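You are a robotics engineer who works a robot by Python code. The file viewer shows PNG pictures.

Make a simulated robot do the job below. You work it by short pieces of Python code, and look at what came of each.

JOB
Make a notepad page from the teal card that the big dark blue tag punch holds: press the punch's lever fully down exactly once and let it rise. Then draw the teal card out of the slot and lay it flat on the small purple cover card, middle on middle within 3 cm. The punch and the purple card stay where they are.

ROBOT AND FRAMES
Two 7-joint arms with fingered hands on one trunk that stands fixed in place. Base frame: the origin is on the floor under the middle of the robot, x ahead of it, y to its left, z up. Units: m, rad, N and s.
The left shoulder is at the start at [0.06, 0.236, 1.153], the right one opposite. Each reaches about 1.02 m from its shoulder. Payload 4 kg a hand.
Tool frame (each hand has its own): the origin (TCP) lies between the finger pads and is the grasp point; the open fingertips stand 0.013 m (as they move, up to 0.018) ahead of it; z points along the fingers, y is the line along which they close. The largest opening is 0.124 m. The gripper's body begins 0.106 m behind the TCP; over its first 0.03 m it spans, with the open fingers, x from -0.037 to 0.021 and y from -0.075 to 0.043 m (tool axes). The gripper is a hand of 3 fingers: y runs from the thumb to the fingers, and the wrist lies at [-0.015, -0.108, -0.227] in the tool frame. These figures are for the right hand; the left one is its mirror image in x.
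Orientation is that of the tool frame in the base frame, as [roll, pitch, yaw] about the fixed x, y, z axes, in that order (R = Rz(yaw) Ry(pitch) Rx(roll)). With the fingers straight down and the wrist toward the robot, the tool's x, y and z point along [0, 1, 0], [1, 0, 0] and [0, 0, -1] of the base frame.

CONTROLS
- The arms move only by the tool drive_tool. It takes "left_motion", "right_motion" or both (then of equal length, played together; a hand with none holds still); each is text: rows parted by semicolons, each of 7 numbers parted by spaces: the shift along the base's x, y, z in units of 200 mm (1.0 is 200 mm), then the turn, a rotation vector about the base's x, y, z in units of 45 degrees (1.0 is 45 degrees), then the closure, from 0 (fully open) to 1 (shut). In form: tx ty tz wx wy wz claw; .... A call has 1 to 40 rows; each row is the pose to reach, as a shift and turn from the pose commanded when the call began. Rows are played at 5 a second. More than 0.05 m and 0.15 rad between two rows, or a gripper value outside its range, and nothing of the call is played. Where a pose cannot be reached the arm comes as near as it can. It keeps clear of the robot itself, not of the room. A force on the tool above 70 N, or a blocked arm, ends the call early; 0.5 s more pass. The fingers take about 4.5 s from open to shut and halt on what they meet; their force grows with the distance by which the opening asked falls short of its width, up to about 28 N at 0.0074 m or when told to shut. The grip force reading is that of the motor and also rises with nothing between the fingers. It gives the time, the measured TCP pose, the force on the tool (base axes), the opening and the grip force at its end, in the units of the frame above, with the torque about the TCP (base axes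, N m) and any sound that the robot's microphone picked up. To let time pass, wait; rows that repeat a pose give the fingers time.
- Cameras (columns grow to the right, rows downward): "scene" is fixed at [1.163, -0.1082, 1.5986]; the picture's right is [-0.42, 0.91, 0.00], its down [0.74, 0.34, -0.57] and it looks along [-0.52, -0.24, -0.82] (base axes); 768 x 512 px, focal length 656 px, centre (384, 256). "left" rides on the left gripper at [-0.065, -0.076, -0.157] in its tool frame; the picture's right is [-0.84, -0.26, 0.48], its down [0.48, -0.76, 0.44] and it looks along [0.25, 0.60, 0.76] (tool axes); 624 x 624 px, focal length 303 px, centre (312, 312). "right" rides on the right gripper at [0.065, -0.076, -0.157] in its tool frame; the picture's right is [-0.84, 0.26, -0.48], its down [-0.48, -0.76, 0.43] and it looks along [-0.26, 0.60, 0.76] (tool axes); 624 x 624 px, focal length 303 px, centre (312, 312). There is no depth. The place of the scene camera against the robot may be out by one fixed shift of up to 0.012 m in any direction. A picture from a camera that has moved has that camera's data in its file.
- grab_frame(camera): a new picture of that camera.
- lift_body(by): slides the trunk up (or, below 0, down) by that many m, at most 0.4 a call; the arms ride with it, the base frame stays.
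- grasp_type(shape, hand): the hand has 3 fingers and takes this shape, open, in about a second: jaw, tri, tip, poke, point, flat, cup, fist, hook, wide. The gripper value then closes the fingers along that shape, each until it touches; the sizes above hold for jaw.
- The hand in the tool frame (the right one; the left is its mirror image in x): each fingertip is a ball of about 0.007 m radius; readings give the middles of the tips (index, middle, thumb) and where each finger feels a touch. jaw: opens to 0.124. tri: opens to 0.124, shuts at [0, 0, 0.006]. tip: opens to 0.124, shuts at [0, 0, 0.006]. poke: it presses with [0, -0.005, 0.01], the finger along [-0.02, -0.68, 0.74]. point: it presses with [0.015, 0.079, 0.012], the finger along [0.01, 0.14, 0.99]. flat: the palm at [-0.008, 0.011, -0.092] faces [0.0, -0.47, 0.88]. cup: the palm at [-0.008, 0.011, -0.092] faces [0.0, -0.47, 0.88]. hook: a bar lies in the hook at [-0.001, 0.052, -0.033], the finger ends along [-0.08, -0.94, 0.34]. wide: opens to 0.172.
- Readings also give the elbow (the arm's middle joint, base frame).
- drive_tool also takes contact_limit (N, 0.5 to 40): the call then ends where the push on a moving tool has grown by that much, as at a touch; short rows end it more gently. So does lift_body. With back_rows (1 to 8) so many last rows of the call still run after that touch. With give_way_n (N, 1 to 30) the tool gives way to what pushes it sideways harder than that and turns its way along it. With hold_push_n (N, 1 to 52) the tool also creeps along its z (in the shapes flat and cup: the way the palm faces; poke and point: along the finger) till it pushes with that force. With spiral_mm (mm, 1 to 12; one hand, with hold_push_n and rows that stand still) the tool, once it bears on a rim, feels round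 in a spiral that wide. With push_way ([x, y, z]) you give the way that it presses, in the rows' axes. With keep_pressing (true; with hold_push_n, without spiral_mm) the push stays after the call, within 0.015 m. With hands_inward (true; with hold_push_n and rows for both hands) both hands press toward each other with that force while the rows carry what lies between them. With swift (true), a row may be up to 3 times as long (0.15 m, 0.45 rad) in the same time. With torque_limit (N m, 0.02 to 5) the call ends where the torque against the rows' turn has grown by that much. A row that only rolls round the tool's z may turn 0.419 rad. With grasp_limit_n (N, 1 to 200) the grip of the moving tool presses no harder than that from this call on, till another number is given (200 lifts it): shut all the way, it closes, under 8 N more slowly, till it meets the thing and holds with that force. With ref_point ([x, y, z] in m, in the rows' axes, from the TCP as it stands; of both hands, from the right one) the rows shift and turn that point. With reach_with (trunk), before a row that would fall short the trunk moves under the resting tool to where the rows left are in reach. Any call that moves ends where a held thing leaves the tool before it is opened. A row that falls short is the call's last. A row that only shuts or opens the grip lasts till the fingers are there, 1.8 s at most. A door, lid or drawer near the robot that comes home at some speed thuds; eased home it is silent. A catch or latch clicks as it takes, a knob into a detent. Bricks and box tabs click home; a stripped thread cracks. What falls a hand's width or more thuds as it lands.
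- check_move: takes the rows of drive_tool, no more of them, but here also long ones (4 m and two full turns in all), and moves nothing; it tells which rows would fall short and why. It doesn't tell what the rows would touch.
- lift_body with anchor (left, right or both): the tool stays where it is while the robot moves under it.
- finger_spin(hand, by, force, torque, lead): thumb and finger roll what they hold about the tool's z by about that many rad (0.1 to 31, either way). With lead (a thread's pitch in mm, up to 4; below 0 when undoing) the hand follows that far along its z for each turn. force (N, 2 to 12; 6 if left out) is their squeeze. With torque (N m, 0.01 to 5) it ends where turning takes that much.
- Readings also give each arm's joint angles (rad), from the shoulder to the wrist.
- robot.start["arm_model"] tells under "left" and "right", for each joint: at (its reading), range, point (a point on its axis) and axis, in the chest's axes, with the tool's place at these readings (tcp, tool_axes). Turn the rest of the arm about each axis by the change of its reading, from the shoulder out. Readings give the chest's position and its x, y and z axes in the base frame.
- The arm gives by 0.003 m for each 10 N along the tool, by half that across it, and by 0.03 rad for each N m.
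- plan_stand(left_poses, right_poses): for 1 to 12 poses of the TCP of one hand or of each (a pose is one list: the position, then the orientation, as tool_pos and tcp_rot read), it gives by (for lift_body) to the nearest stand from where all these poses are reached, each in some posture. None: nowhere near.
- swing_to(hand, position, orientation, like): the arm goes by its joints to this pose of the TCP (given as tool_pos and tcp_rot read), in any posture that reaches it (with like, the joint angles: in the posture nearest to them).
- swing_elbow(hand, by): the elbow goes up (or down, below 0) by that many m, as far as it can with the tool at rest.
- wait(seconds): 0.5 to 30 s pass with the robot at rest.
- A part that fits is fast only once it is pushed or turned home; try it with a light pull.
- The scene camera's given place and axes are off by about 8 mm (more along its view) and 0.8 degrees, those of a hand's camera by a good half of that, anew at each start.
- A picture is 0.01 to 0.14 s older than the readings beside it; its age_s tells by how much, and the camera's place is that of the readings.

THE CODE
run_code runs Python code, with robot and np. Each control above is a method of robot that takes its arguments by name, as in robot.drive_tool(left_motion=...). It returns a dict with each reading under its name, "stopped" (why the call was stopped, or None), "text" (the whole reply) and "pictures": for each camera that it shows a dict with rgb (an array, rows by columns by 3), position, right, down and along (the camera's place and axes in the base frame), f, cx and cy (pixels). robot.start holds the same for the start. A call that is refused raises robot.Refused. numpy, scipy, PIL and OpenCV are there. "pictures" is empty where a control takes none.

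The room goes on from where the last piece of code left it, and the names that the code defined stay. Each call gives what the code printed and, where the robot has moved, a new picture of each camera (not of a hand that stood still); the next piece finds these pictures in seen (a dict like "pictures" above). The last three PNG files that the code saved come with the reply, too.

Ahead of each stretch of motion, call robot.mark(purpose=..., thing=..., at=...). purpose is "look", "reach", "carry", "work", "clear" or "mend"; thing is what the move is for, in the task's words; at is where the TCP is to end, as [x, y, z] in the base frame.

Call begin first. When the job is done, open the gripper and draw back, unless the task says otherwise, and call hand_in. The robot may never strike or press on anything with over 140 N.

Request:
begin()

```text
The code runs in /workdir/runs/start0.
t: 0.0
left_tool_pos: [0.5951, 0.056, 1.0201]
left_tcp_rot: [-3.139, -0.002, 1.572]
left_force: [0.2, 0.1, 0.6]
left_torque: [0.0, 0.03, -0.04]
left_width: 0.1235
left_grasp_force: 0.0
left_shape: jaw
left_fingertips: [[-0.0087, 0.0682, 0.005], [0.0088, 0.0681, 0.0045], [0.0003, -0.0687, 0.0028]]
left_joint angles: [-1.108, 0.724, -0.885, 2.051, -0.206, 0.099, 0.585]
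left_elbow: [0.2142, 0.1074, 1.5001]
right_tool_pos: [0.503, -0.4018, 1.0231]
right_tcp_rot: [3.142, -0.001, 1.57]
right_force: [0.1, -0.6, -0.2]
right_torque: [0.0, -0.04, 0.0]
right_width: 0.1238
right_grasp_force: 0.0
right_shape: jaw
right_fingertips: [[0.0087, 0.0691, 0.0047], [-0.0088, 0.0697, 0.0052], [0.0007, -0.0698, 0.0029]]
right_joint angles: [0.375, 0.087, -0.012, 2.279, -0.463, 0.059, -0.052]
right_elbow: [0.128, -0.3938, 1.5119]
trunk travel left (down, up): [-0.516, 0.074]
chest position: [0.0024, -0.0012, 1.1528]
chest axes: [[1.0, -0.0002, -0.0015], [0.0002, 1.0, 0.001], [0.0015, -0.001, 1.0]]
at 0 s; pictures: scene, right, left
```

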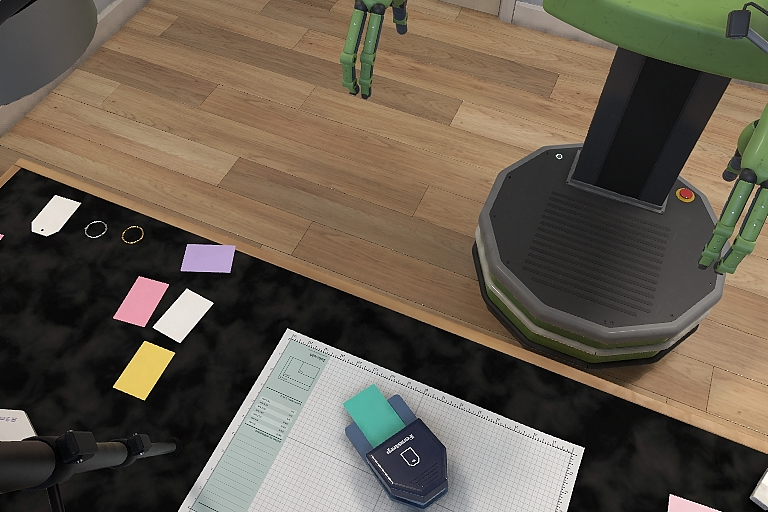

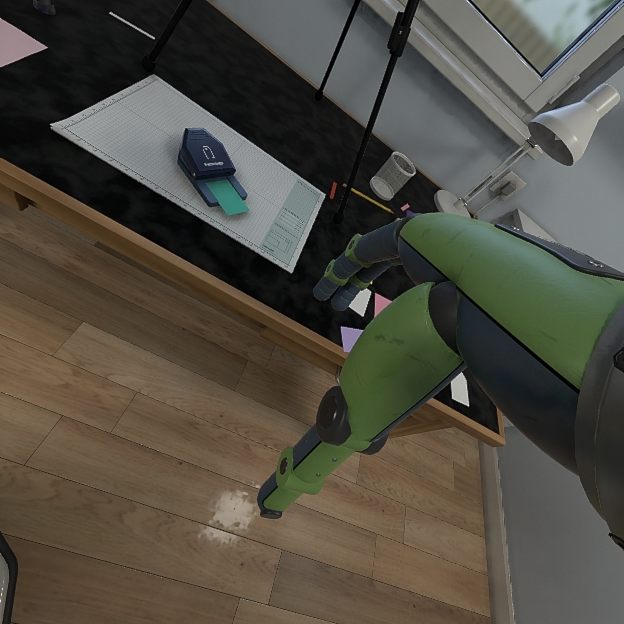

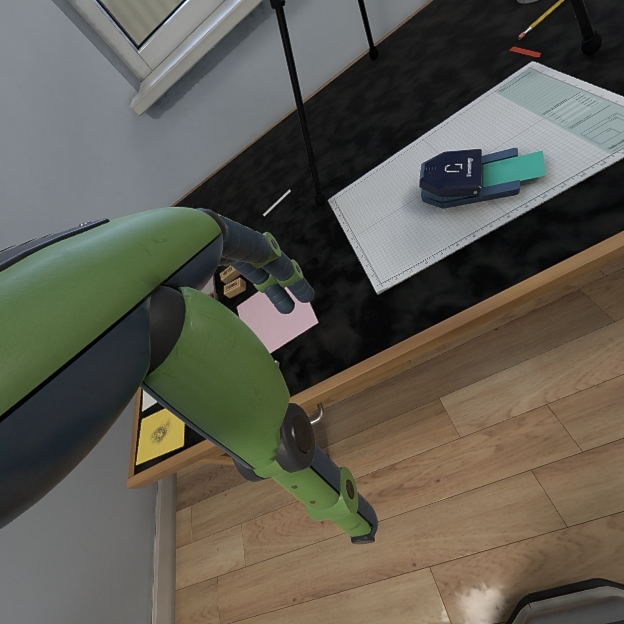

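```python
from PIL import Image
import json
P=robot.start['pictures']
for k,v in P.items():
    print(k,{a:(np.round(b,4).tolist() if a!='rgb' else b.shape) for a,b in v.items()})
print({k:v for k,v in robot.start.items() if k not in('pictures',)})
def crop(p,box,s,name):
    im=Image.fromarray(p['rgb'] if isinstance(p,dict) else p).crop(box)
    im=im.resize((int(im.width*s),int(im.height*s)),Image.BICUBIC); im.save(name)
crop(P['scene'],(320,370,480,512),6,'a.png')
crop(P['left'],(405,120,565,240),6,'b.png')
crop(P['right'],(150,110,280,240),7,'c.png')
```

```text
scene {'position': [1.163, -0.1082, 1.5986], 'right': [-0.4199, 0.9076, 0.0], 'down': [0.7441, 0.3443, -0.5725], 'along': [-0.5196, -0.2404, -0.8199], 'f': 655.6, 'cx': 384.0, 'cy': 256.0, 'age_s': 0.104, 'rgb': (512, 768, 3)}
right {'position': [0.4287, -0.3373, 1.1825], 'right': [0.257, -0.8381, 0.481], 'down': [-0.7613, -0.4822, -0.4334], 'along': [0.5953, -0.2548, -0.762], 'f': 303.1, 'cx': 312.0, 'cy': 312.0, 'age_s': 0.12, 'rgb': (624, 624, 3)}
left {'position': [0.5199, -0.0093, 1.1763], 'right': [-0.2582, -0.837, -0.4825], 'down': [-0.7595, 0.4845, -0.434], 'along': [0.597, 0.2545, -0.7609], 'f': 303.1, 'cx': 312.0, 'cy': 312.0, 'age_s': 0.12, 'rgb': (624, 624, 3)}
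{'stopped': None, 'text': 't: 0.0\nleft_tool_pos: [0.5951, 0.056, 1.0201]\nleft_tcp_rot: [-3.139, -0.002, 1.572]\nleft_force: [0.2, 0.1, 0.6]\nleft_torque: [0.0, 0.03, -0.04]\nleft_width: 0.1235\nleft_grasp_force: 0.0\nleft_shape: jaw\nleft_fingertips: [[-0.0087, 0.0682, 0.005], [0.0088, 0.0681, 0.0045], [0.0003, -0.0687, 0.0028]]\nleft_joint angles: [-1.108, 0.724, -0.885, 2.051, -0.206, 0.099, 0.585]\nleft_elbow: [0.2142, 0.1074, 1.5001]\nright_tool_pos: [0.503, -0.4018, 1.0231]\nright_tcp_rot: [3.142, -0.001, 1.57]\nright_force: [0.1, -0.6, -0.2]\nright_torque: [0.0, -0.04, 0.0]\nright_width: 0.1238\nright_grasp_force: 0.0\nright_shape: jaw\nright_fingertips: [[0.0087, 0.0691, 0.0047], [-0.0088, 0.0697, 0.0052], [0.0007, -0.0698, 0.0029]]\nright_joint angles: [0.375, 0.087, -0.012, 2.279, -0.463, 0.059, -0.052]\nright_elbow: [0.128, -0.3938, 1.5119]\ntrunk travel left (down, up): [-0.516, 0.074]\nchest position: [0.0024, -0.0012, 1.1528]\nchest axes: [[1.0, -0.0002, -0.0015], [0.0002, 1.0, 0.001], [0.0015, -0.001, 1.0]]', 't': 0.0, 'left_tool_pos': [0.5951, 0.056, 1.0201], 'left_tcp_rot': [-3.139, -0.002, 1.572], 'left_force': [0.2, 0.1, 0.6], 'left_torque': [0.0, 0.03, -0.04], 'left_width': 0.1235, 'left_grasp_force': 0.0, 'left_shape': 'jaw', 'left_fingertips': [[-0.0087, 0.0682, 0.005], [0.0088, 0.0681, 0.0045], [0.0003, -0.0687, 0.0028]], 'left_joint angles': [-1.108, 0.724, -0.885, 2.051, -0.206, 0.099, 0.585], 'left_elbow': [0.2142, 0.1074, 1.5001], 'right_tool_pos': [0.503, -0.4018, 1.0231], 'right_tcp_rot': [3.142, -0.001, 1.57], 'right_force': [0.1, -0.6, -0.2], 'right_torque': [0.0, -0.04, 0.0], 'right_width': 0.1238, 'right_grasp_force': 0.0, 'right_shape': 'jaw', 'right_fingertips': [[0.0087, 0.0691, 0.0047], [-0.0088, 0.0697, 0.0052], [0.0007, -0.0698, 0.0029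]], 'right_joint angles': [0.375, 0.087, -0.012, 2.279, -0.463, 0.059, -0.052], 'right_elbow': [0.128, -0.3938, 1.5119], 'trunk travel left (down, up)': [-0.516, 0.074], 'chest position': [0.0024, -0.0012, 1.1528], 'chest axes': [[1.0, -0.0002, -0.0015], [0.0002, 1.0, 0.001], [0.0015, -0.001, 1.0]], 'arm_model': {'left': {'at': [-1.10846, 0.72518, -0.88471, 2.05129, -0.2056, 0.09861, 0.58503], 'range': [[-2.25147, 2.25147], [-1.46608, 2.05949], [-2.56563, 2.56563], [0.03491, 2.56563], [-2.86234, 2.86234], [-2.00713, 2.00713], [-3.00197, 3.00197]], 'point': [[0.0585, 0.1776, -0.1615], [0.0582, 0.2368, 0.0001], [0.0934, 0.201, 0.1084], [0.2108, 0.1089, 0.3465], [0.3167, 0.0879, 0.283], [0.4849, 0.0739, 0.0951], [0.5271, 0.0738, 0.0393]], 'axis': [[-0.0014, 0.3439, 0.939], [0.8952, 0.4189, -0.152], [-0.2945, 0.3, -0.9073], [0.3084, 0.9285, 0.2069], [-0.666, 0.0554, 0.7439], [0.4406, 0.834, 0.3323], [-0.6035, 0.0011, 0.7974]], 'slides': [False, False, False, False, False, False, False], 'tcp': [0.593, 0.0585, -0.1313], 'tool_axes': [[0.0003, 1.0, -0.0011], [1.0, -0.0003, 0.0021], [0.0021, -0.0011, -1.0]]}, 'right': {'at': [0.37437, 0.08709, -0.01152, 2.27957, -0.46199, 0.05864, -0.05219], 'range': [[-2.25147, 2.25147], [-1.46608, 2.05949], [-2.56563, 2.56563], [0.03491, 2.56563], [-2.86234, 2.86234], [-2.00713, 2.00713], [-3.00197, 3.00197]], 'point': [[0.0585, -0.1755, -0.1611], [0.0582, -0.2344, 0.0006], [0.0677, -0.2786, 0.111], [0.1261, -0.3944, 0.3604], [0.2293, -0.4141, 0.2922], [0.3932, -0.4151, 0.1001], [0.4355, -0.4151, 0.0443]], 'axis': [[0.0014, 0.3419, -0.9397], [0.3653, 0.8746, 0.3188], [0.0796, -0.3705, 0.9254], [0.3759, 0.871, 0.3164], [0.6491, -0.0038, -0.7607], [0.0417, 0.9987, 0.0306], [0.6035, -0.0008, -0.7974]], 'slides': [False, False, False, False, False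, False, False], 'tcp': [0.5013, -0.4002, -0.1264], 'tool_axes': [[0.0001, 1.0, -0.0009], [1.0, -0.0001, 0.0021], [0.0021, -0.0009, -1.0]]}}}
at 0 s; pictures: a.png, b.png, c.png
```

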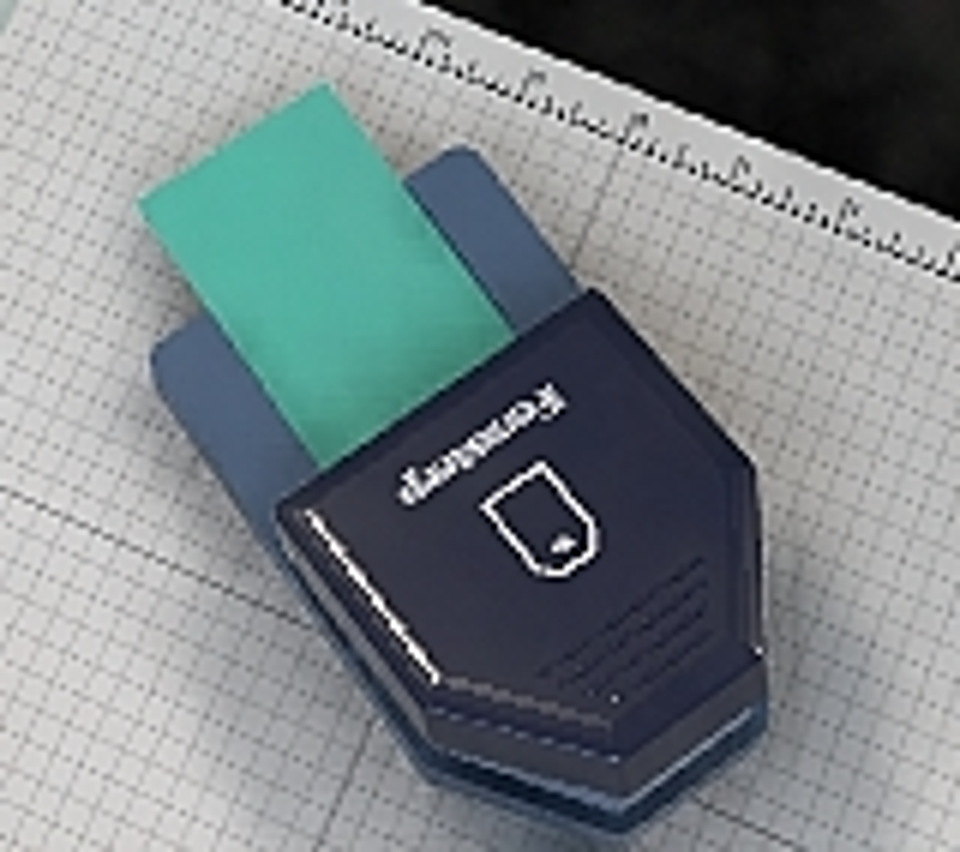

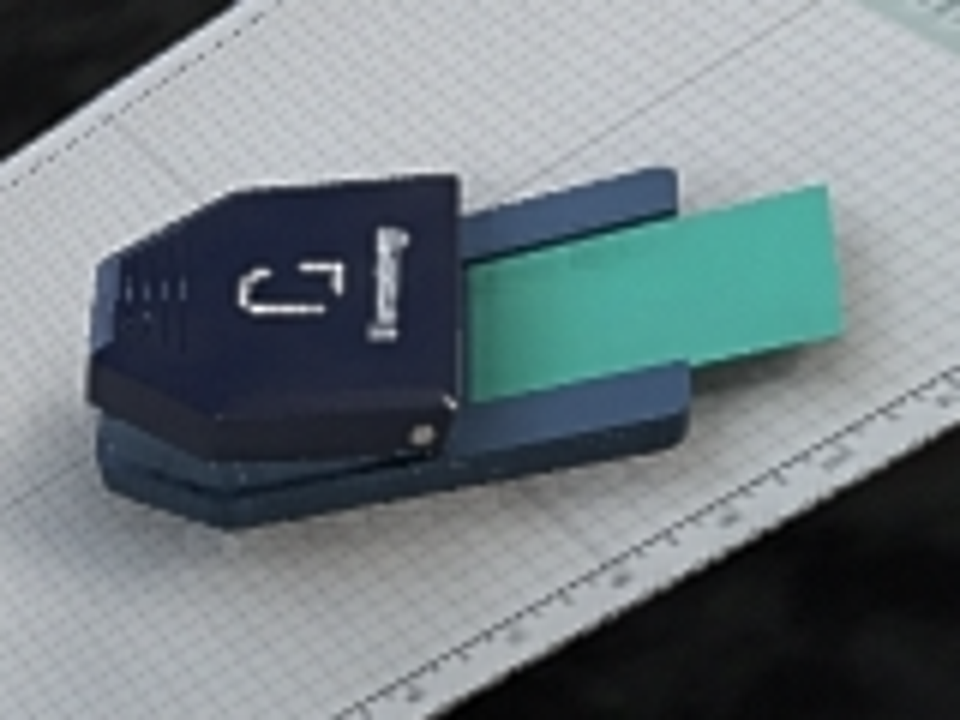

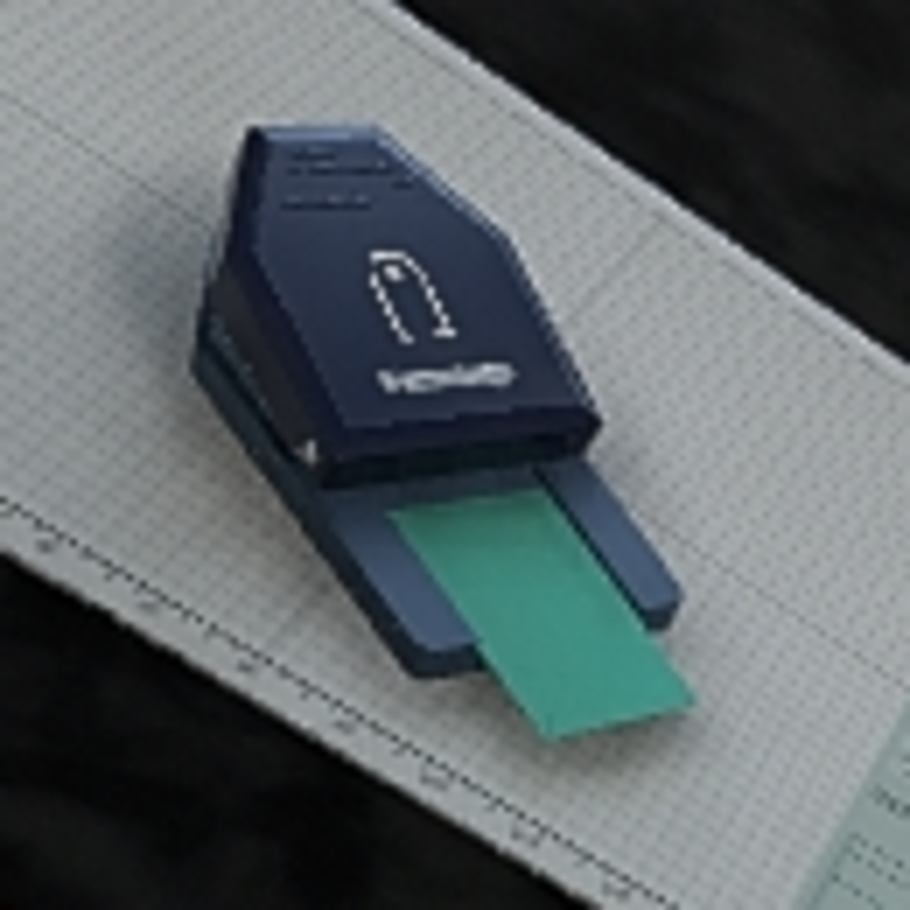

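```python
from PIL import ImageDraw
def tiles(items,name,r=12,s=12,cols=4):
    n=len(items); rows=(n+cols-1)//cols; W=2*r*s
    out=Image.new('RGB',(cols*W,rows*W))
    for i,(p,u,v) in enumerate(items):
        u0,v0=int(round(u))-r,int(round(v))-r
        im=Image.fromarray(p['rgb']).crop((u0,v0,u0+2*r,v0+2*r)).resize((W,W),Image.BICUBIC)
        d=ImageDraw.Draw(im); x,y=(u-u0)*s,(v-v0)*s
        d.line((x-8,y,x+8,y),fill=(255,0,0)); d.line((x,y-8,x,y+8),fill=(255,0,0)); d.text((3,3),f'{i}: {u:.1f},{v:.1f}',fill=(255,255,0))
        out.paste(im,((i%cols)*W,(i//cols)*W))
    out.save(name)
S,L,R_=P['scene'],P['left'],P['right']
tiles([(S,288,328),(S,585,447),(L,378,293),(L,328,202),(L,533,62),(R_,51,125),(R_,292,272),(R_,154,75),(R_,325,193),(S,374.5,383.7),(S,343,403.8),(L,542.8,150.7),(L,545.8,175.5),(R_,227.9,215.9),(R_,249.6,211),(S,20,159)],'a.png')
crop(S,(100,225,260,410),5,'b.png')
crop(R_,(320,270,420,370),8,'c.png')
```

```text
at 0 s; pictures: a.png, b.png, c.png
```

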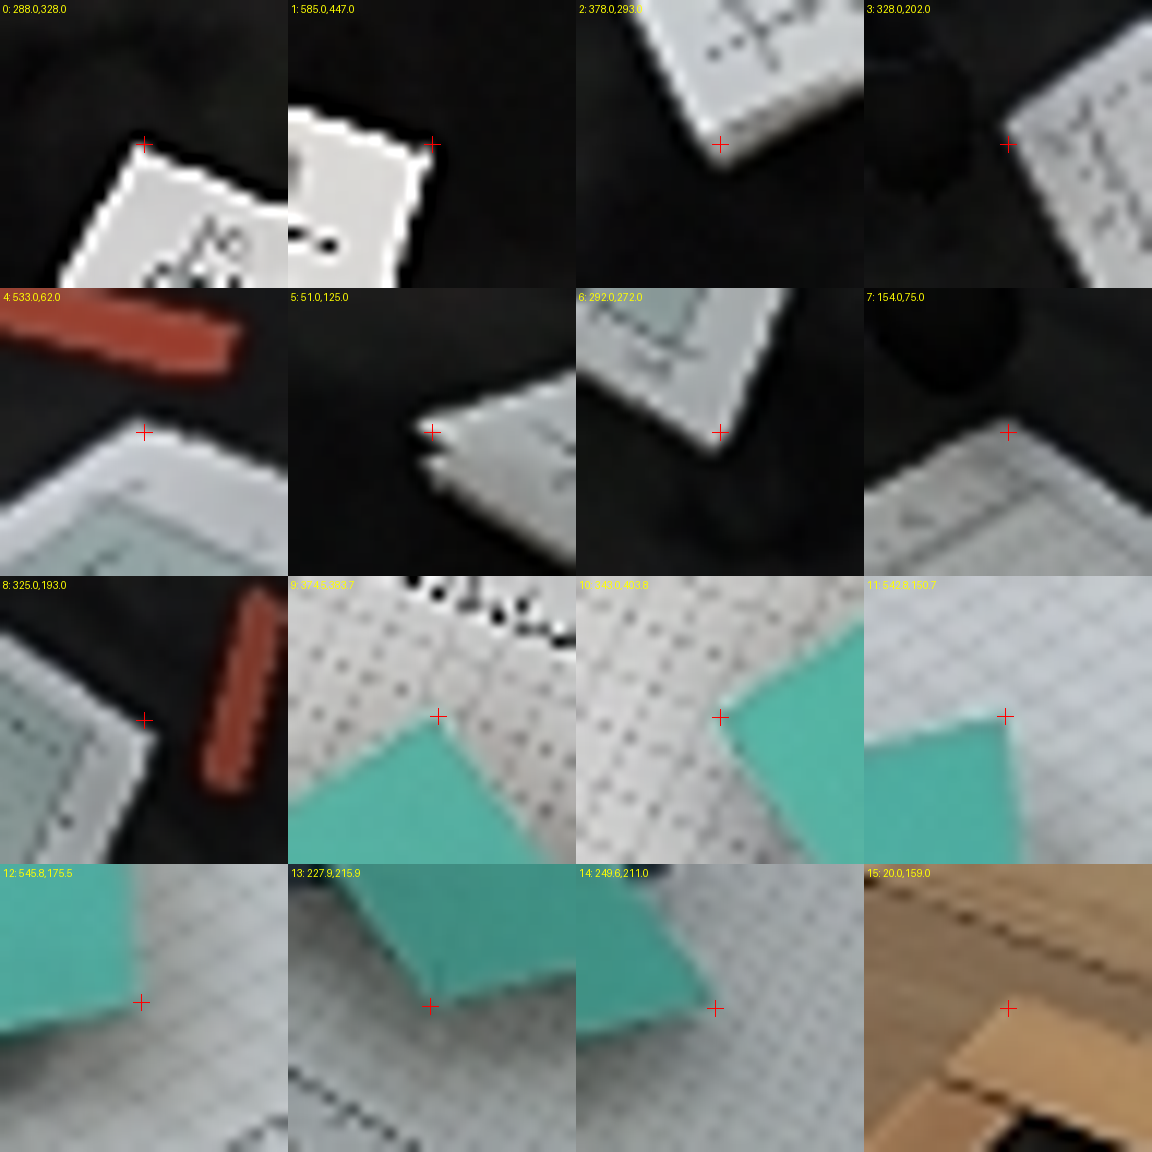

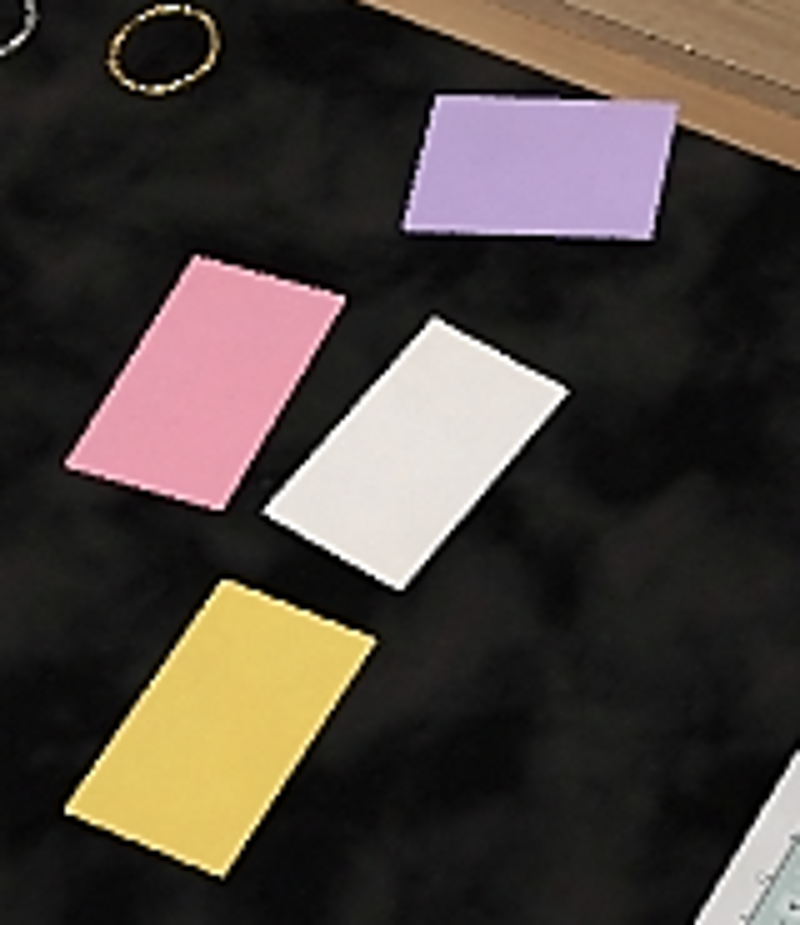

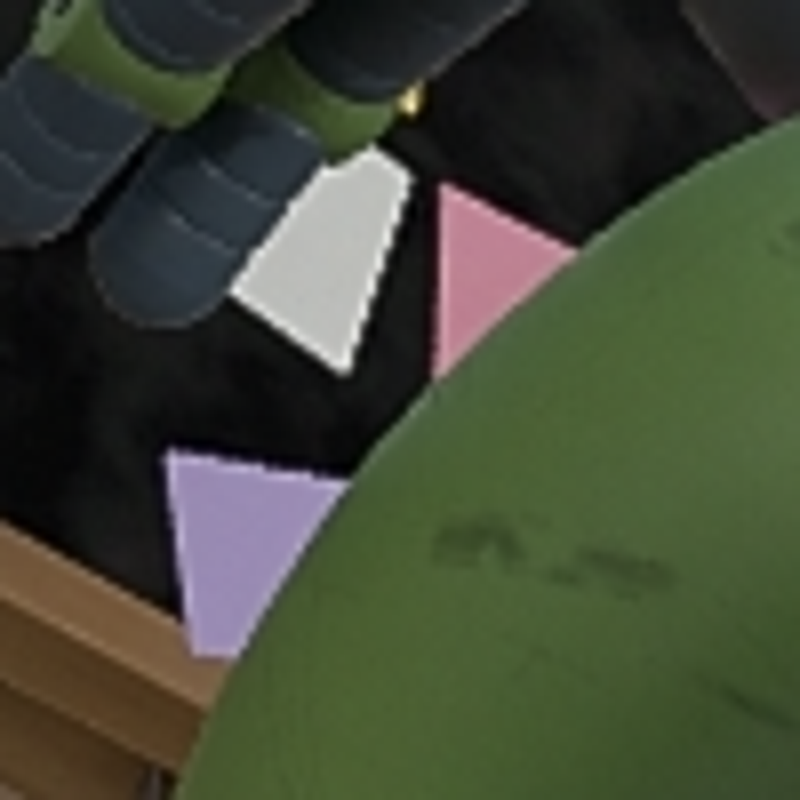

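```python
from scipy.spatial.transform import Rotation as Rot
from scipy.optimize import least_squares
np.set_printoptions(precision=4,suppress=True,linewidth=160)
def camR(p):
    M=np.array([p['right'],p['down'],p['along']],float).T
    U,_,Vt=np.linalg.svd(M); return U@Vt
corr={'scene':np.zeros(6),'left':np.zeros(6),'right':np.zeros(6)}
def cam(p,c): 
    Rm=camR(p); return np.array(p['position'])+Rm@c[:3], Rm@Rot.from_rotvec(c[3:]).as_matrix()
def proj(p,X,c=None):
    if c is None: c=corr[p['name']]
    o,Rm=cam(p,c); q=(np.asarray(X)-o)@Rm
    return np.stack([p['cx']+p['f']*q[...,0]/q[...,2],p['cy']+p['f']*q[...,1]/q[...,2]],-1)
def ray(p,u,v):
    o,Rm=cam(p,corr[p['name']]); d=Rm@np.array([(u-p['cx'])/p['f'],(v-p['cy'])/p['f'],1]); return o,d/np.linalg.norm(d)
def onz(p,u,v,z):
    o,d=ray(p,u,v); return o+d*(z-o[2])/d[2]
def tri(obs):
    A=np.zeros((3,3));b=np.zeros(3)
    for p,u,v in obs:
        o,d=ray(p,u,v);M=np.eye(3)-np.outer(d,d);A+=M;b+=M@o
    X=np.linalg.solve(A,b)
    return X,[np.round(proj(p,X)-[u,v],1).tolist() for p,u,v in obs]
for k in P: P[k]['name']=k
def Rof(r,h): return Rot.from_euler('xyz',r[h+'_tcp_rot']).as_matrix()
def tips(r,h): return np.array(r[h+'_tool_pos'])+np.array(r[h+'_fingertips'])@Rof(r,h).T
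st=robot.start
it=[]
for h in('left','right'):
    for X in tips(st,h): it.append((S,*proj(S,X)))
for h in('left','right'):
    for X in tips(st,h): it.append((P[h],*proj(P[h],X)))
tiles(it,'a.png',r=24,s=7,cols=3)
F={'matNR':[(S,287.6,327.8),(R_,291.4,273.3)],
'matNL':[(S,585.2,447.8),(L,377.8,292.8),(R_,49,124.5)],
'matFL':[(L,327.4,200.3),(R_,154,73.6)],
'matFR':[(L,532.6,60.5),(R_,326.1,194.2)],
'cardA':[(S,374.3,383.7),(L,545.8,175.5),(R_,227.9,215.9)],
'cardB':[(S,342.8,403.8),(L,542.8,150.7),(R_,249.8,211)],
'pur1':[(S,235.8,245.6),(R_,344.2,352.2)],
'pur2':[(S,230.6,273),(R_,340.6,326.3)],
'wh1':[(S,214.2,303),(R_,348.8,306.8)],
'wh2':[(S,186.8,288),(R_,363.4,317.2)],
'pk':[(S,144.6,327.2),(R_,375,292.5)],
}
for k,o in F.items(): print(k,*tri(o))
```

```text
matNR [ 0.8089 -0.4189  0.7684] [[3.4, 1.4], [2.8, 0.7]]
matNL [0.8041 0.0087 0.7743] [[0.6, 0.8], [0.8, -1.4], [-1.8, 0.3]]
matFL [1.0897 0.0127 0.7636] [[0.0, 0.0], [0.0, -0.0]]
matFR [ 1.0748 -0.4134  0.7743] [[0.0, 0.3], [0.1, -0.1]]
cardA [ 0.8372 -0.2701  0.7767] [[2.2, 0.5], [-0.2, -1.1], [1.1, 1.2]]
cardB [ 0.8803 -0.2958  0.7759] [[2.2, 0.5], [-0.2, -0.7], [1.2, 0.9]]
pur1 [ 0.7149 -0.566   0.7637] [[3.1, 2.1], [3.1, 0.7]]
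pur2 [ 0.7621 -0.5457  0.7641] [[3.1, 1.9], [2.8, 0.6]]
wh1 [ 0.8153 -0.5473  0.7614] [[-0.4, -0.2], [-0.3, -0.1]]
wh2 [ 0.8126 -0.5908  0.7634] [[3.2, 2.2], [2.8, 0.6]]
pk [ 0.8936 -0.6076  0.7629] [[3.5, 2.4], [2.7, 0.5]]
at 0 s; pictures: a.png
```

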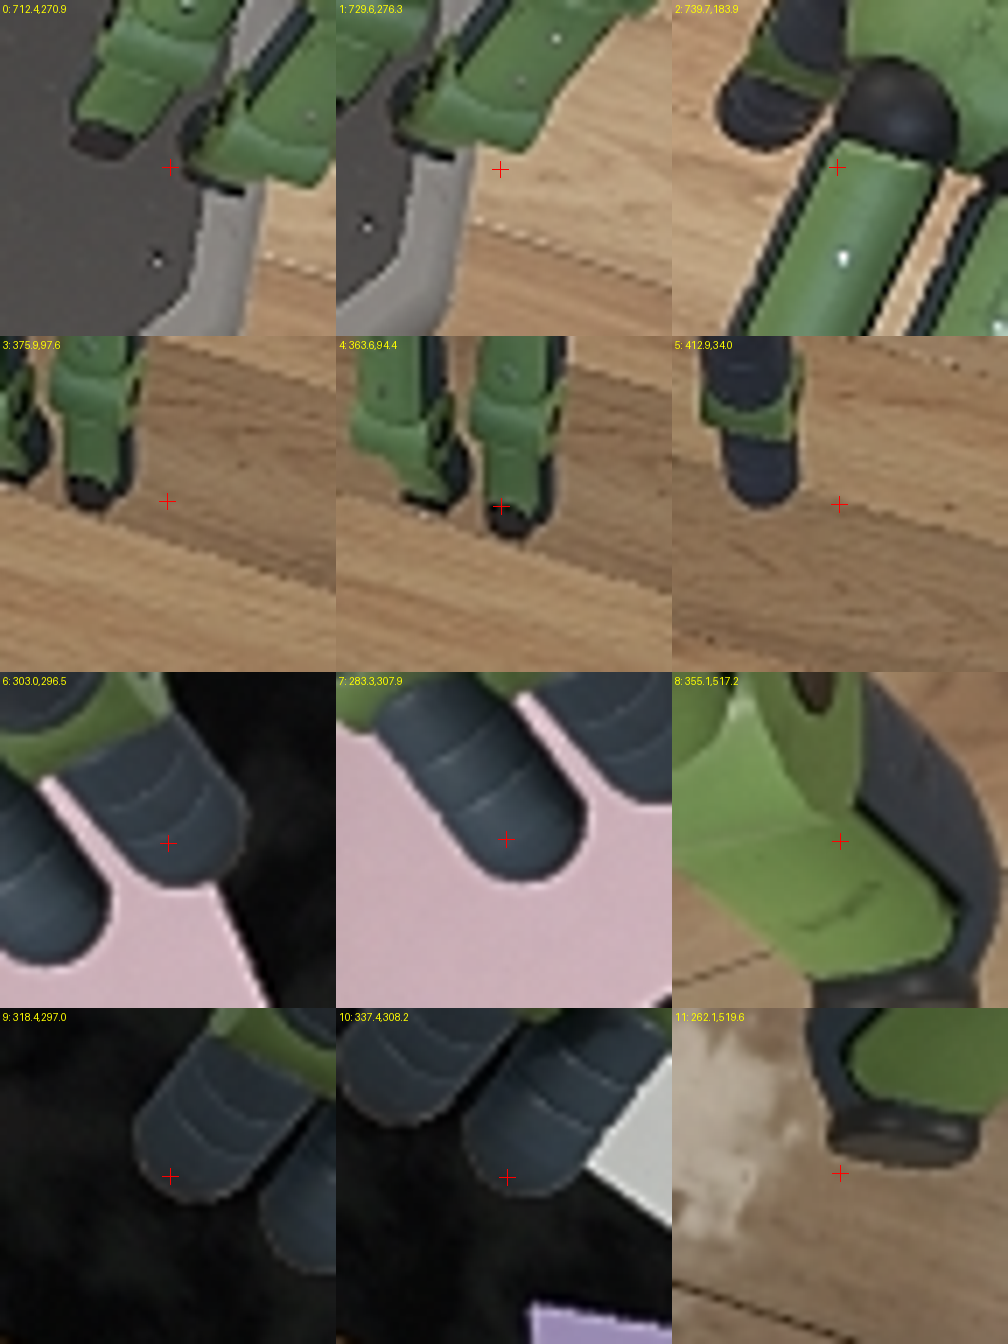

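```python
F.pop('wh1',None)
F.update({
'levHL':[(S,320+594/6,370+288/6),(L,405+457/6,120+402/6),(R_,150+318/7,110+462/7)],
'levHR':[(S,320+276/6,370+508/6),(L,405+459/6,120+176/6),(R_,150+602/7,110+422/7)],
'icon1':[(S,320+545/6,370+463/6),(L,405+335/6,120+310/6),(R_,150+407/7,110+341/7)],
'icon2':[(S,320+483/6,370+505/6),(L,405+339/6,120+265/6),(R_,150+453/7,110+333/7)],
'iconH':[(S,320+564/6,370+544/6),(R_,150+394/7,110+272/7)],
'railL':[(S,320+468/6,370+144/6),(L,405+689/6,120+408/6),(R_,150+417/7,110+651/7)],
'railR':[(S,320+150/6,370+348/6),(L,405+676/6,120+168/6),(R_,150+682/7,110+600/7)],
})
tl,tr=tips(st,'left'),tips(st,'right')
K=[(S,tl[0],702.4,264.5,2),(S,tl[1],718.2,267.9,2),(S,tl[2],729.4,175.5,1),(S,tr[0],366.3,93.2,1.5),(S,tr[1],354.2,90,1.5),(S,tr[2],401.9,29.6,1),
(L,tl[0],305,293.9,1.5),(L,tl[1],285.4,304.9,1.5),(L,tl[2],363,523,4),(R_,tr[0],322.3,291.9,1.5),(R_,tr[1],340.3,301.9,1.5),(R_,tr[2],271,501,4)]
planes=[['pur1','pur2','wh2','pk'],['matNR','matFL']]
def BA():
    names=list(F)
    x0=np.concatenate([corr['scene'],corr['left'],corr['right']]+[tri(F[n])[0] for n in names])
    def res(x):
        c={'scene':x[:6],'left':x[6:12],'right':x[12:18]};X=dict(zip(names,x[18:].reshape(-1,3)));r=[]
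        r+=list(c['scene']/np.array([.007,.007,.01,.009,.009,.009]))
        for h in('left','right'): r+=list(c[h]/np.array([.003,.003,.004,.005,.005,.005]))
        for n in names:
            for p,u,v in F[n]: r+=list((proj(p,X[n],c[p['name']])-[u,v])/0.5)
        for p,Y,u,v,s in K: r+=list((proj(p,Y,c[p['name']])-[u,v])/s)
        for pl in planes:
            z=np.array([X[n][2] for n in pl]); r+=list((z-z.mean())/0.0005)
        return np.array(r)
    s=least_squares(res,x0,loss='soft_l1');x=s.x
    corr.update(scene=x[:6],left=x[6:12],right=x[12:18]);print(corr,s.cost)
    for n in names: print(n,*tri(F[n]))
    for p,Y,u,v,s_ in K: print(p['name'],np.round(proj(p,Y)-[u,v],1),end='; ')
BA()
```

```text
{'scene': array([-0.0003,  0.0068,  0.0035,  0.0019,  0.0129,  0.0101]), 'left': array([-0.0015,  0.0019,  0.0048, -0.0005, -0.0035,  0.0025]), 'right': array([-0.0026,  0.0042, -0.0075,  0.0001, -0.0009,  0.0018])} 19.52820871491439
matNR [ 0.8052 -0.4131  0.7638] [[0.4, 0.2], [0.3, 0.1]]
matNL [0.8056 0.0168 0.7697] [[-0.5, -0.3], [-0.6, 0.1], [0.1, 0.2]]
matFL [1.0868 0.0176 0.7639] [[0.0, 0.1], [0.0, -0.1]]
matFR [ 1.0837 -0.4132  0.7652] [[-0.0, -0.2], [-0.1, 0.1]]
cardA [ 0.8367 -0.2635  0.7729] [[-0.2, -0.0], [0.0, -0.1], [-0.2, -0.0]]
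cardB [ 0.8795 -0.2895  0.7724] [[-0.2, 0.1], [0.4, -0.0], [-0.2, -0.2]]
pur1 [ 0.7083 -0.5597  0.7602] [[-0.1, -0.1], [-0.1, -0.0]]
pur2 [ 0.7561 -0.5398  0.7606] [[-0.1, -0.1], [-0.1, -0.0]]
wh2 [ 0.806  -0.5847  0.7608] [[0.1, 0.1], [0.1, 0.0]]
pk [ 0.8869 -0.6018  0.7609] [[0.4, 0.3], [0.3, 0.1]]
levHL [ 0.8627 -0.1875  0.791 ] [[0.9, -0.2], [-0.1, 1.3], [1.6, -0.3]]
levHR [ 0.9334 -0.2304  0.7913] [[-0.0, -0.2], [-0.3, -0.3], [-0.1, 0.4]]
icon1 [ 0.906  -0.1832  0.7999] [[-0.6, 0.3], [0.5, -0.4], [-0.8, -0.2]]
icon2 [ 0.9187 -0.1909  0.8005] [[-0.1, 0.0], [0.0, -0.2], [-0.2, 0.0]]
iconH [ 0.9207 -0.1725  0.8049] [[-0.1, -0.0], [-0.1, -0.0]]
railL [ 0.838  -0.2278  0.7758] [[0.2, -0.2], [-0.3, 0.5], [0.5, -0.1]]
railR [ 0.9086 -0.2714  0.7757] [[0.2, 0.0], [-0.1, -0.2], [0.1, 0.2]]
scene [ 1.4 -2.1]; scene [ 2.7 -0.3]; scene [0.4 0.5]; scene [-0.3 -0.1]; scene [-0.6 -0. ]; scene [ 0.5 -0. ]; left [ 0.9 -0.5]; left [0.3 0.3]; left [-1.5 -2.9]; right [-0.5  0.2]; right [-0.1  1.1]; right [-0.5 -0.1];
at 0 s; pictures: none, as the robot has not moved
```

```python
def s_(u,v): return (S,320+u/6,370+v/6)
def l_(u,v): return (L,405+u/6,120+v/6)
def r_(u,v): return (R_,150+u/7,110+v/7)
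A=tri(F['cardA'])[0];B=tri(F['cardB'])[0]
w=(tri(F['railR'])[0]-tri(F['railL'])[0])+(B-A)+(tri(F['levHR'])[0]-tri(F['levHL'])[0]);w[2]=0;w/=np.linalg.norm(w);a=np.array([-w[1],w[0],0]);E=(A+B)/2
print(w,a,np.degrees(np.arctan2(w[1],w[0])),E)
def loc(X): return np.array([(X-E)@a,(X-E)@w,X[2]])
for n in F: print(n,loc(tri(F[n])[0]))
for n,o in {'ridge':[s_(628,648),l_(150,305),r_(335,178)],'backL':[s_(762,660),l_(90,352),r_(248,128)],'backR':[s_(620,760),l_(97,265),r_(376,126)],'shL':[s_(752,462),l_(213,420),r_(230,250)],'shR':[s_(428,708),l_(240,190),r_(512,232)],'baseSh':[l_(228,527),r_(192,378)],'baseF':[l_(686,440),r_(417,680)]}.items():
    X,e=tri(o);print(n,X,loc(X),e)
print('slot',loc(onz(*r_(388,511),.7727)),loc(onz(*r_(543,489),.7727)))
pc=np.array([onz(S,100+u/5,225+v/5,.7607) for u,v in[(436,94),(679,103),(653,240),(402,232)]]);print(pc,pc.mean(0),np.linalg.norm(pc-np.roll(pc,1,0),axis=1))
wc=np.array([onz(S,100+u/5,225+v/5,.7607) for u,v in[(434,315),(571,390),(402,591),(262,512)]]);print(wc,np.linalg.norm(wc-np.roll(wc,1,0),axis=1))
print('feet',onz(R_,338,220,.77),onz(L,591,45,.77),onz(L,320,201,.77),onz(R_,149,65,.77),onz(L,373,55,.77),onz(R_,319,96,.77))
def plane(p,p1,p2):
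    o,d1=ray(p,*p1);_,d2=ray(p,*p2);n=np.cross(d1,d2);return n/np.linalg.norm(n)
d=np.cross(plane(R_,(338,220),(413,0)),plane(S,(176,449),(0,467)));print(d/d[2])
d=np.cross(plane(R_,(149,65),(187,0)),plane(L,(320,201),(277,0)));print(d/d[2])
crop(L,(405,150,565,230),7,'b.png')
```

```text
[ 0.8532 -0.5216  0.    ] [0.5216 0.8532 0.    ] -31.440644123238535 [ 0.8581 -0.2765  0.7727]
matNR [-0.1441  0.0261  0.7638]
matNL [ 0.2229 -0.1978  0.7697]
matFL [0.3702 0.0417 0.7639]
matFR [0.0011 0.2637 0.7652]
cardA [-0.0001 -0.0251  0.7729]
cardB [0.0001 0.0251 0.7724]
pur1 [-0.3198  0.02    0.7602]
pur2 [-0.2778  0.0502  0.7606]
wh2 [-0.2902  0.1163  0.7608]
pk [-0.2625  0.1943  0.7609]
levHL [ 0.0784 -0.0425  0.791 ]
levHR [0.0786 0.0402 0.7913]
icon1 [ 0.1046 -0.0078  0.7999]
icon2 [0.1047 0.007  0.8005]
iconH [ 0.1214 -0.0009  0.8049]
railL [ 0.0311 -0.0425  0.7758]
railR [0.0307 0.0405 0.7757]
ridge [ 0.9354 -0.1501  0.8087] [ 0.1482 -0.      0.8087] [[2.2, 0.7], [0.7, -0.2], [1.0, 0.3]]
backL [ 0.928  -0.1282  0.8123] [ 0.163  -0.0177  0.8123] [[-0.4, -0.3], [-0.2, 0.7], [0.3, -0.4]]
backR [ 0.9576 -0.1463  0.8122] [0.163  0.0169 0.8122] [[-0.4, 0.3], [0.4, -0.3], [-0.6, -0.2]]
shL [ 0.8905 -0.1431  0.8054] [ 0.1307 -0.0419  0.8054] [[0.4, 0.7], [0.8, -0.9], [-0.6, 0.0]]
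shR [ 0.961  -0.1859  0.8053] [0.131  0.0405 0.8053] [[-1.0, -0.8], [-1.0, -0.2], [-0.5, 0.5]]
baseSh [ 0.8923 -0.1401  0.7641] [ 0.1342 -0.0419  0.7641] [[0.1, 0.5], [0.3, -0.3]]
baseF [ 0.8395 -0.2288  0.7647] [ 0.031  -0.0408  0.7647] [[-0.0, -0.1], [-0.1, 0.1]]
slot [ 0.0766 -0.0226  0.7727] [0.0765 0.0257 0.7727]
[[ 0.7367 -0.6304  0.7607]
 [ 0.7087 -0.5592  0.7607]
 [ 0.7561 -0.5395  0.7607]
 [ 0.7848 -0.6106  0.7607]] [ 0.7466 -0.5849  0.7607] [0.052  0.0765 0.0514 0.0767]
[[ 0.806  -0.5849  0.7607]
 [ 0.8115 -0.5335  0.7607]
 [ 0.8874 -0.5413  0.7607]
 [ 0.8824 -0.5924  0.7607]] [0.0768 0.0517 0.0763 0.0513]
feet [ 1.0179 -0.462   0.77  ] [ 1.0231 -0.4637  0.77  ] [1.0914 0.0317 0.77  ] [1.0921 0.0318 0.77  ] [ 1.4976 -0.2708  0.77  ] [ 1.4953 -0.2701  0.77  ]
[0.242  0.3173 1.    ]
[ 0.1553 -0.3507  1.    ]
at 0 s; pictures: b.png
```

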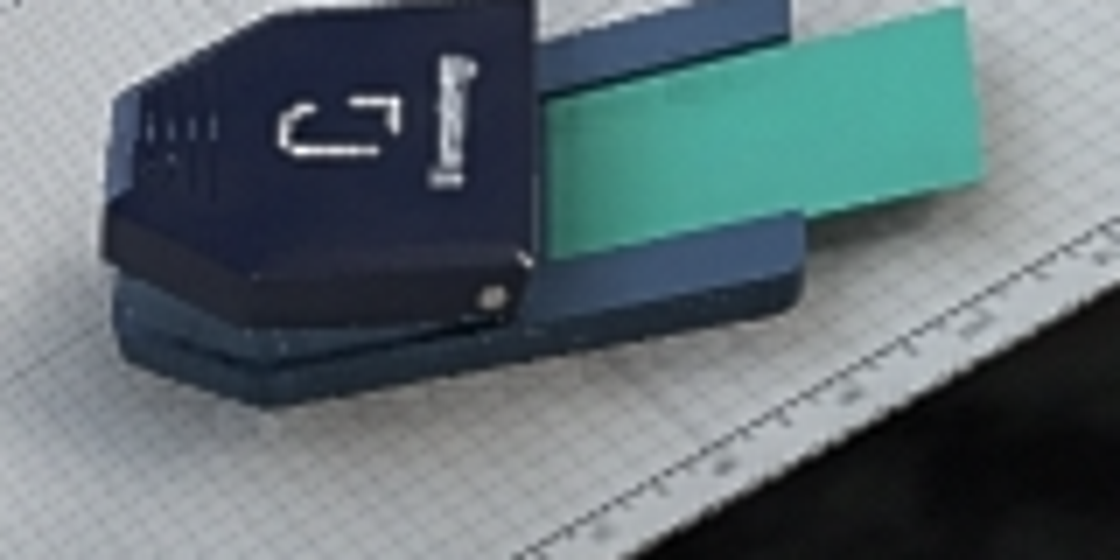

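```python
from scipy.spatial.transform import Slerp
from scipy.interpolate import PchipInterpolator
R0=np.array([[0,1,0],[1,0,0],[0,0,-1.]]).T
def ori(yaw,lean=0,side=0):
    return Rot.from_euler('z',yaw,degrees=True).as_matrix()@Rot.from_euler('y',-lean,degrees=True).as_matrix()@Rot.from_euler('x',side,degrees=True).as_matrix()@R0
last=dict(st)
def cur(): return np.array(last['right_tool_pos']),Rof(last,'right')
def fmt(rows): return '; '.join(' '.join(f'{x:.5f}' for x in r) for r in rows)
def row(dp,rv,c): return list(np.asarray(dp)/0.2)+list(np.asarray(rv)/(np.pi/4))+[float(np.clip(c,0,1))]
def bez(ctrl,t):
    c=[np.asarray(x,float) for x in ctrl]
    while len(c)>1: c=[(1-t)*c[i]+t*c[i+1] for i in range(len(c)-1)]
    return c[0]
def path(ctrl,R1,n,c0,c1):
    p0,Ra=cur(); rv=Rot.from_matrix(R1@Ra.T).as_rotvec(); rows=[]
    for i in range(1,n+1):
        u=i/n; t=u*u*(3-2*u)
        rows.append(row(bez([p0]+list(ctrl),t)-p0,rv*t,c0+(c1-c0)*u))
    r=np.array([[0]*7]+rows); print('max step',np.linalg.norm(np.diff(r[:,:3],axis=0),axis=1).max()*.2,np.linalg.norm(np.diff(r[:,3:6],axis=0),axis=1).max()*np.pi/4)
    return fmt(rows)
def show(r):
    global last; last=r
    print('\n'.join(l for l in r['text'].split('\n') if not l.startswith(('left_','chest axes','trunk'))))
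press=E+a*0.148-w*0.0005; press[2]=0.811
Rp=ori(-15,30); print(press,Rp)
hover=press+[0,0,0.007+0.03]-Rp@np.array([0,0,0.005])
m=path([hover+[-0.08,-0.05,0.11],hover],Rp,20,0,0)
print(robot.check_move(right_motion=m)['text'])
def pose(p,Rm): return list(map(float,p))+list(map(float,Rot.from_matrix(Rm).as_euler('xyz')))
print(robot.plan_stand(right_poses=[pose(hover-[0,0,.055],Rp),pose(E+a*.013+[0,0,.01],ori(-31.4)),pose([.762,-.625,.78],ori(22))])['text'])
```

```text
[ 0.9349 -0.15    0.811 ] [[ 0.2588  0.8365  0.483 ]
 [ 0.9659 -0.2241 -0.1294]
 [ 0.      0.5    -0.866 ]]
max step 0.0442813694181353 0.043668016177785776
every row is in reach
right fingertips at the last pose, as now bent (base frame): [[0.995, -0.157, 0.884], [0.991, -0.174, 0.884], [0.876, -0.134, 0.818]]
by: None
at 0 s; pictures: scene
```

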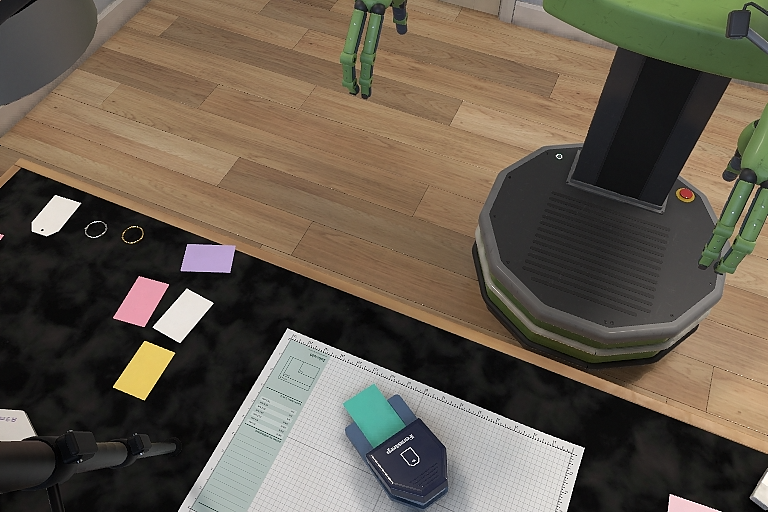

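```python
def chk(p,Rm):
    p0,Ra=cur(); return robot.check_move(right_motion=fmt([row(np.array(p)-p0,Rot.from_matrix(Rm@Ra.T).as_rotvec(),0)]))['text']
for p,Rm in [(hover-[0,0,.055],Rp),(E+a*.013+[0,0,.01],ori(-31.4)),(E-a*.04+[0,0,.01],ori(-31.4)),([.762,-.625,.78],ori(22)),([.75,-.625,.78],ori(0))]:
    print(np.round(p,3),robot.plan_stand(right_poses=[pose(p,Rm)])['text'],'|',chk(p,Rm))
```

```text
[ 0.932 -0.149  0.797] by: -0.2 | every row is in reach
right fingertips at the last pose, as now bent (base frame): [[0.995, -0.157, 0.829], [0.991, -0.174, 0.829], [0.876, -0.134, 0.763]]
[ 0.865 -0.265  0.783] by: -0.1 | every row is in reach
right fingertips at the last pose, as now bent (base frame): [[0.928, -0.294, 0.779], [0.92, -0.309, 0.779], [0.806, -0.229, 0.782]]
[ 0.837 -0.311  0.783] by: -0.1 | every row is in reach
right fingertips at the last pose, as now bent (base frame): [[0.901, -0.339, 0.779], [0.892, -0.354, 0.779], [0.779, -0.274, 0.782]]
[ 0.762 -0.625  0.78 ] by: None | every row is in reach
right fingertips at the last pose, as now bent (base frame): [[0.823, -0.591, 0.777], [0.83, -0.607, 0.777], [0.698, -0.65, 0.78]]
[ 0.75  -0.625  0.78 ] by: -0.1 | every row is in reach
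right fingertips at the last pose, as now bent (base frame): [[0.819, -0.617, 0.777], [0.819, -0.634, 0.777], [0.681, -0.625, 0.78]]
at 0 s; pictures: scene
```

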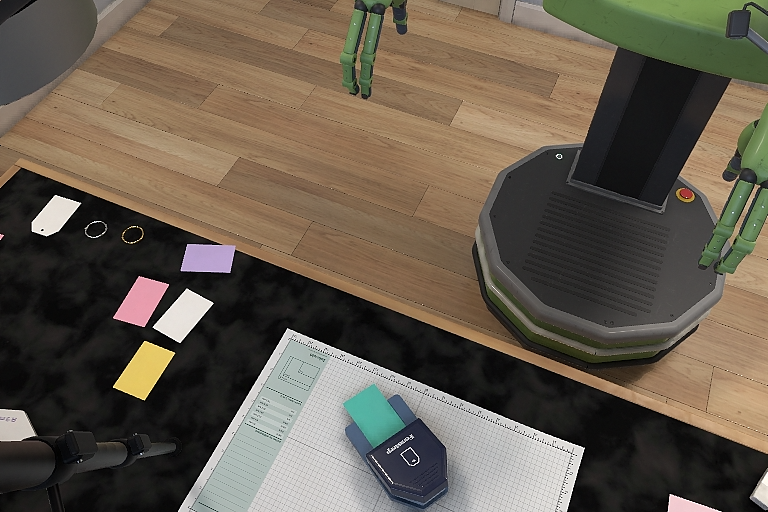

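```python
robot.mark(purpose='reach',thing="the punch's lever",at=[float(x) for x in press+[0,0,.011]])
show(robot.lift_body(by=-0.1))
show(robot.grasp_type(shape='poke',hand='right'))
ft=np.array(last['right_fingertips']); print(ft@Rp.T)
```

```text
t: 1.7
right_tool_pos: [0.5049, -0.4012, 0.9254]
right_tcp_rot: [3.142, -0.001, 1.57]
right_force: [0.4, -0.7, 1.0]
right_torque: [0.01, -0.03, -0.02]
right_width: 0.1238
right_grasp_force: 0.1
right_shape: jaw
right_fingertips: [[0.0087, 0.0691, 0.0047], [-0.0088, 0.0697, 0.0052], [0.0007, -0.0698, 0.0029]]
right_joint angles: [0.384, 0.086, 0.002, 2.278, -0.473, 0.063, -0.04]
right_elbow: [0.1275, -0.3973, 1.4119]
chest position: [0.0021, -0.0008, 1.0525]
t: 3.3
right_tool_pos: [0.504, -0.4009, 0.9232]
right_tcp_rot: [3.142, -0.001, 1.57]
right_force: [-0.4, -0.1, -0.5]
right_torque: [0.01, 0.03, 0.02]
right_width: 0.0001
right_grasp_force: 0.1
right_shape: poke
right_fingertips: [[-0.0007, 0.0076, 0.0082], [-0.0089, -0.007, -0.0506], [0.0104, 0.0107, -0.0444]]
right_joint angles: [0.389, 0.087, 0.005, 2.279, -0.469, 0.061, -0.044]
right_elbow: [0.1266, -0.3956, 1.4113]
chest position: [0.0022, -0.0008, 1.0526]
[[ 0.0101 -0.0034 -0.0033]
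 [-0.0326 -0.0005  0.0403]
 [-0.0098  0.0134  0.0438]]
at 3 s; pictures: scene, right, left
```

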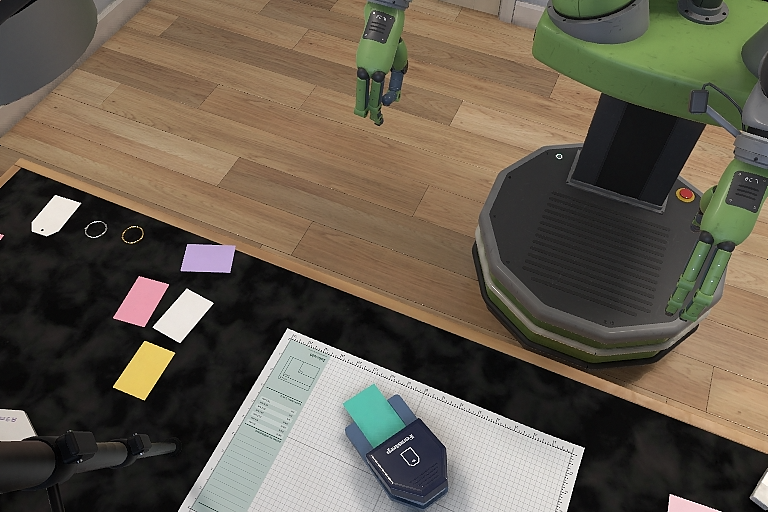

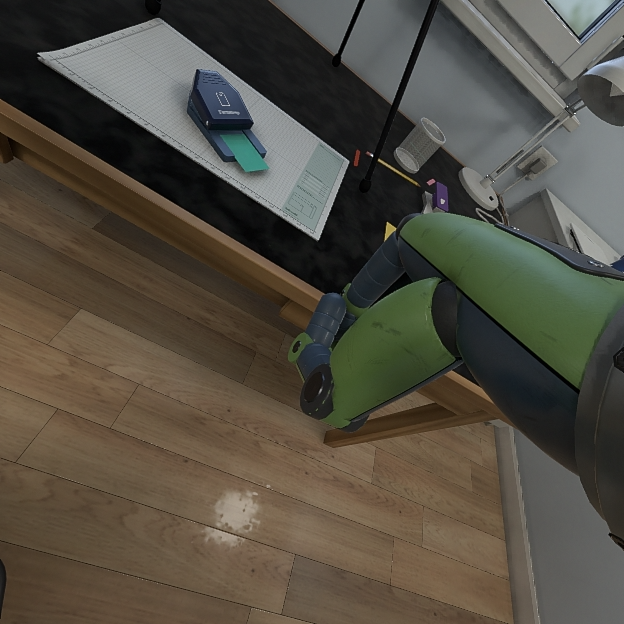

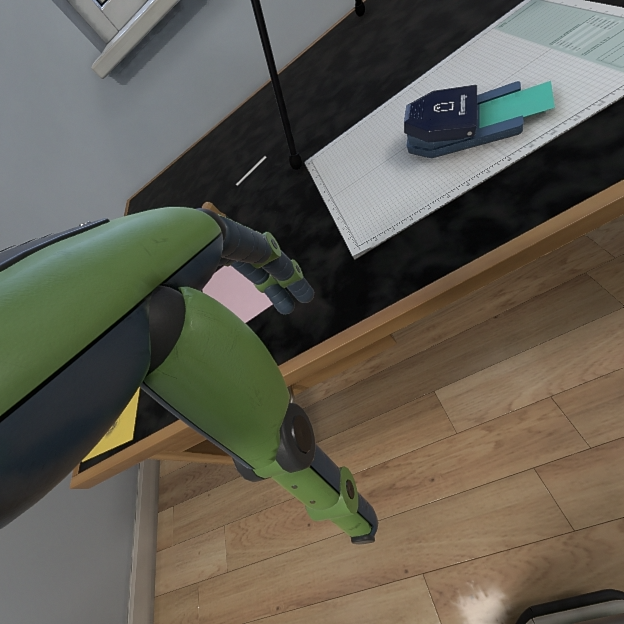

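```python
def keep():
    d={}
    for k,v in seen.items(): d[k]=dict(v,name=k)
    return d
P1=keep(); r1=dict(last)
tipT=np.array(last['right_fingertips'][0])
nrm=-a*np.sin(.245)+np.array([0,0,np.cos(.245)])
touchTCP=press+nrm*0.007-Rp@tipT
hover=touchTCP+[0,0,0.02]
m=path([hover+[-0.07,-0.04,0.09],hover],Rp,19,0,0)
show(robot.drive_tool(right_motion=m)); print(hover,tips(last,'right'))
def grab(k): 
    r=robot.grab_frame(camera=k); return dict(r['pictures'][k],name=k)
L2=grab('left'); crop(L2,(370,20,570,180),5,'a.png')
```

```text
max step 0.04554349092723965 0.04607748090111727
t: 9.1
right_tool_pos: [0.9238, -0.1477, 0.8424]
right_tcp_rot: [2.622, 0.001, 1.307]
right_force: [-0.4, -0.5, -0.3]
right_torque: [-0.02, 0.01, 0.03]
right_width: 0.0001
right_grasp_force: 0.0
right_shape: poke
right_fingertips: [[0.0009, 0.0005, 0.0052], [-0.0092, -0.0083, -0.058], [0.0071, 0.0054, -0.0479]]
right_joint angles: [-0.632, 1.379, -0.969, 1.232, 0.878, -0.197, -0.101]
right_elbow: [0.3971, -0.0564, 1.172]
right joints allow a turn about the tool's z of: [0.0, -1.92]
chest position: [0.0029, -0.0004, 1.0527]
[ 0.9239 -0.148   0.8411] [[ 0.9269 -0.1476  0.8381]
 [ 0.8867 -0.1471  0.8886]
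 [ 0.9072 -0.1358  0.8867]]
at 9 s; pictures: scene, right, a.png
```

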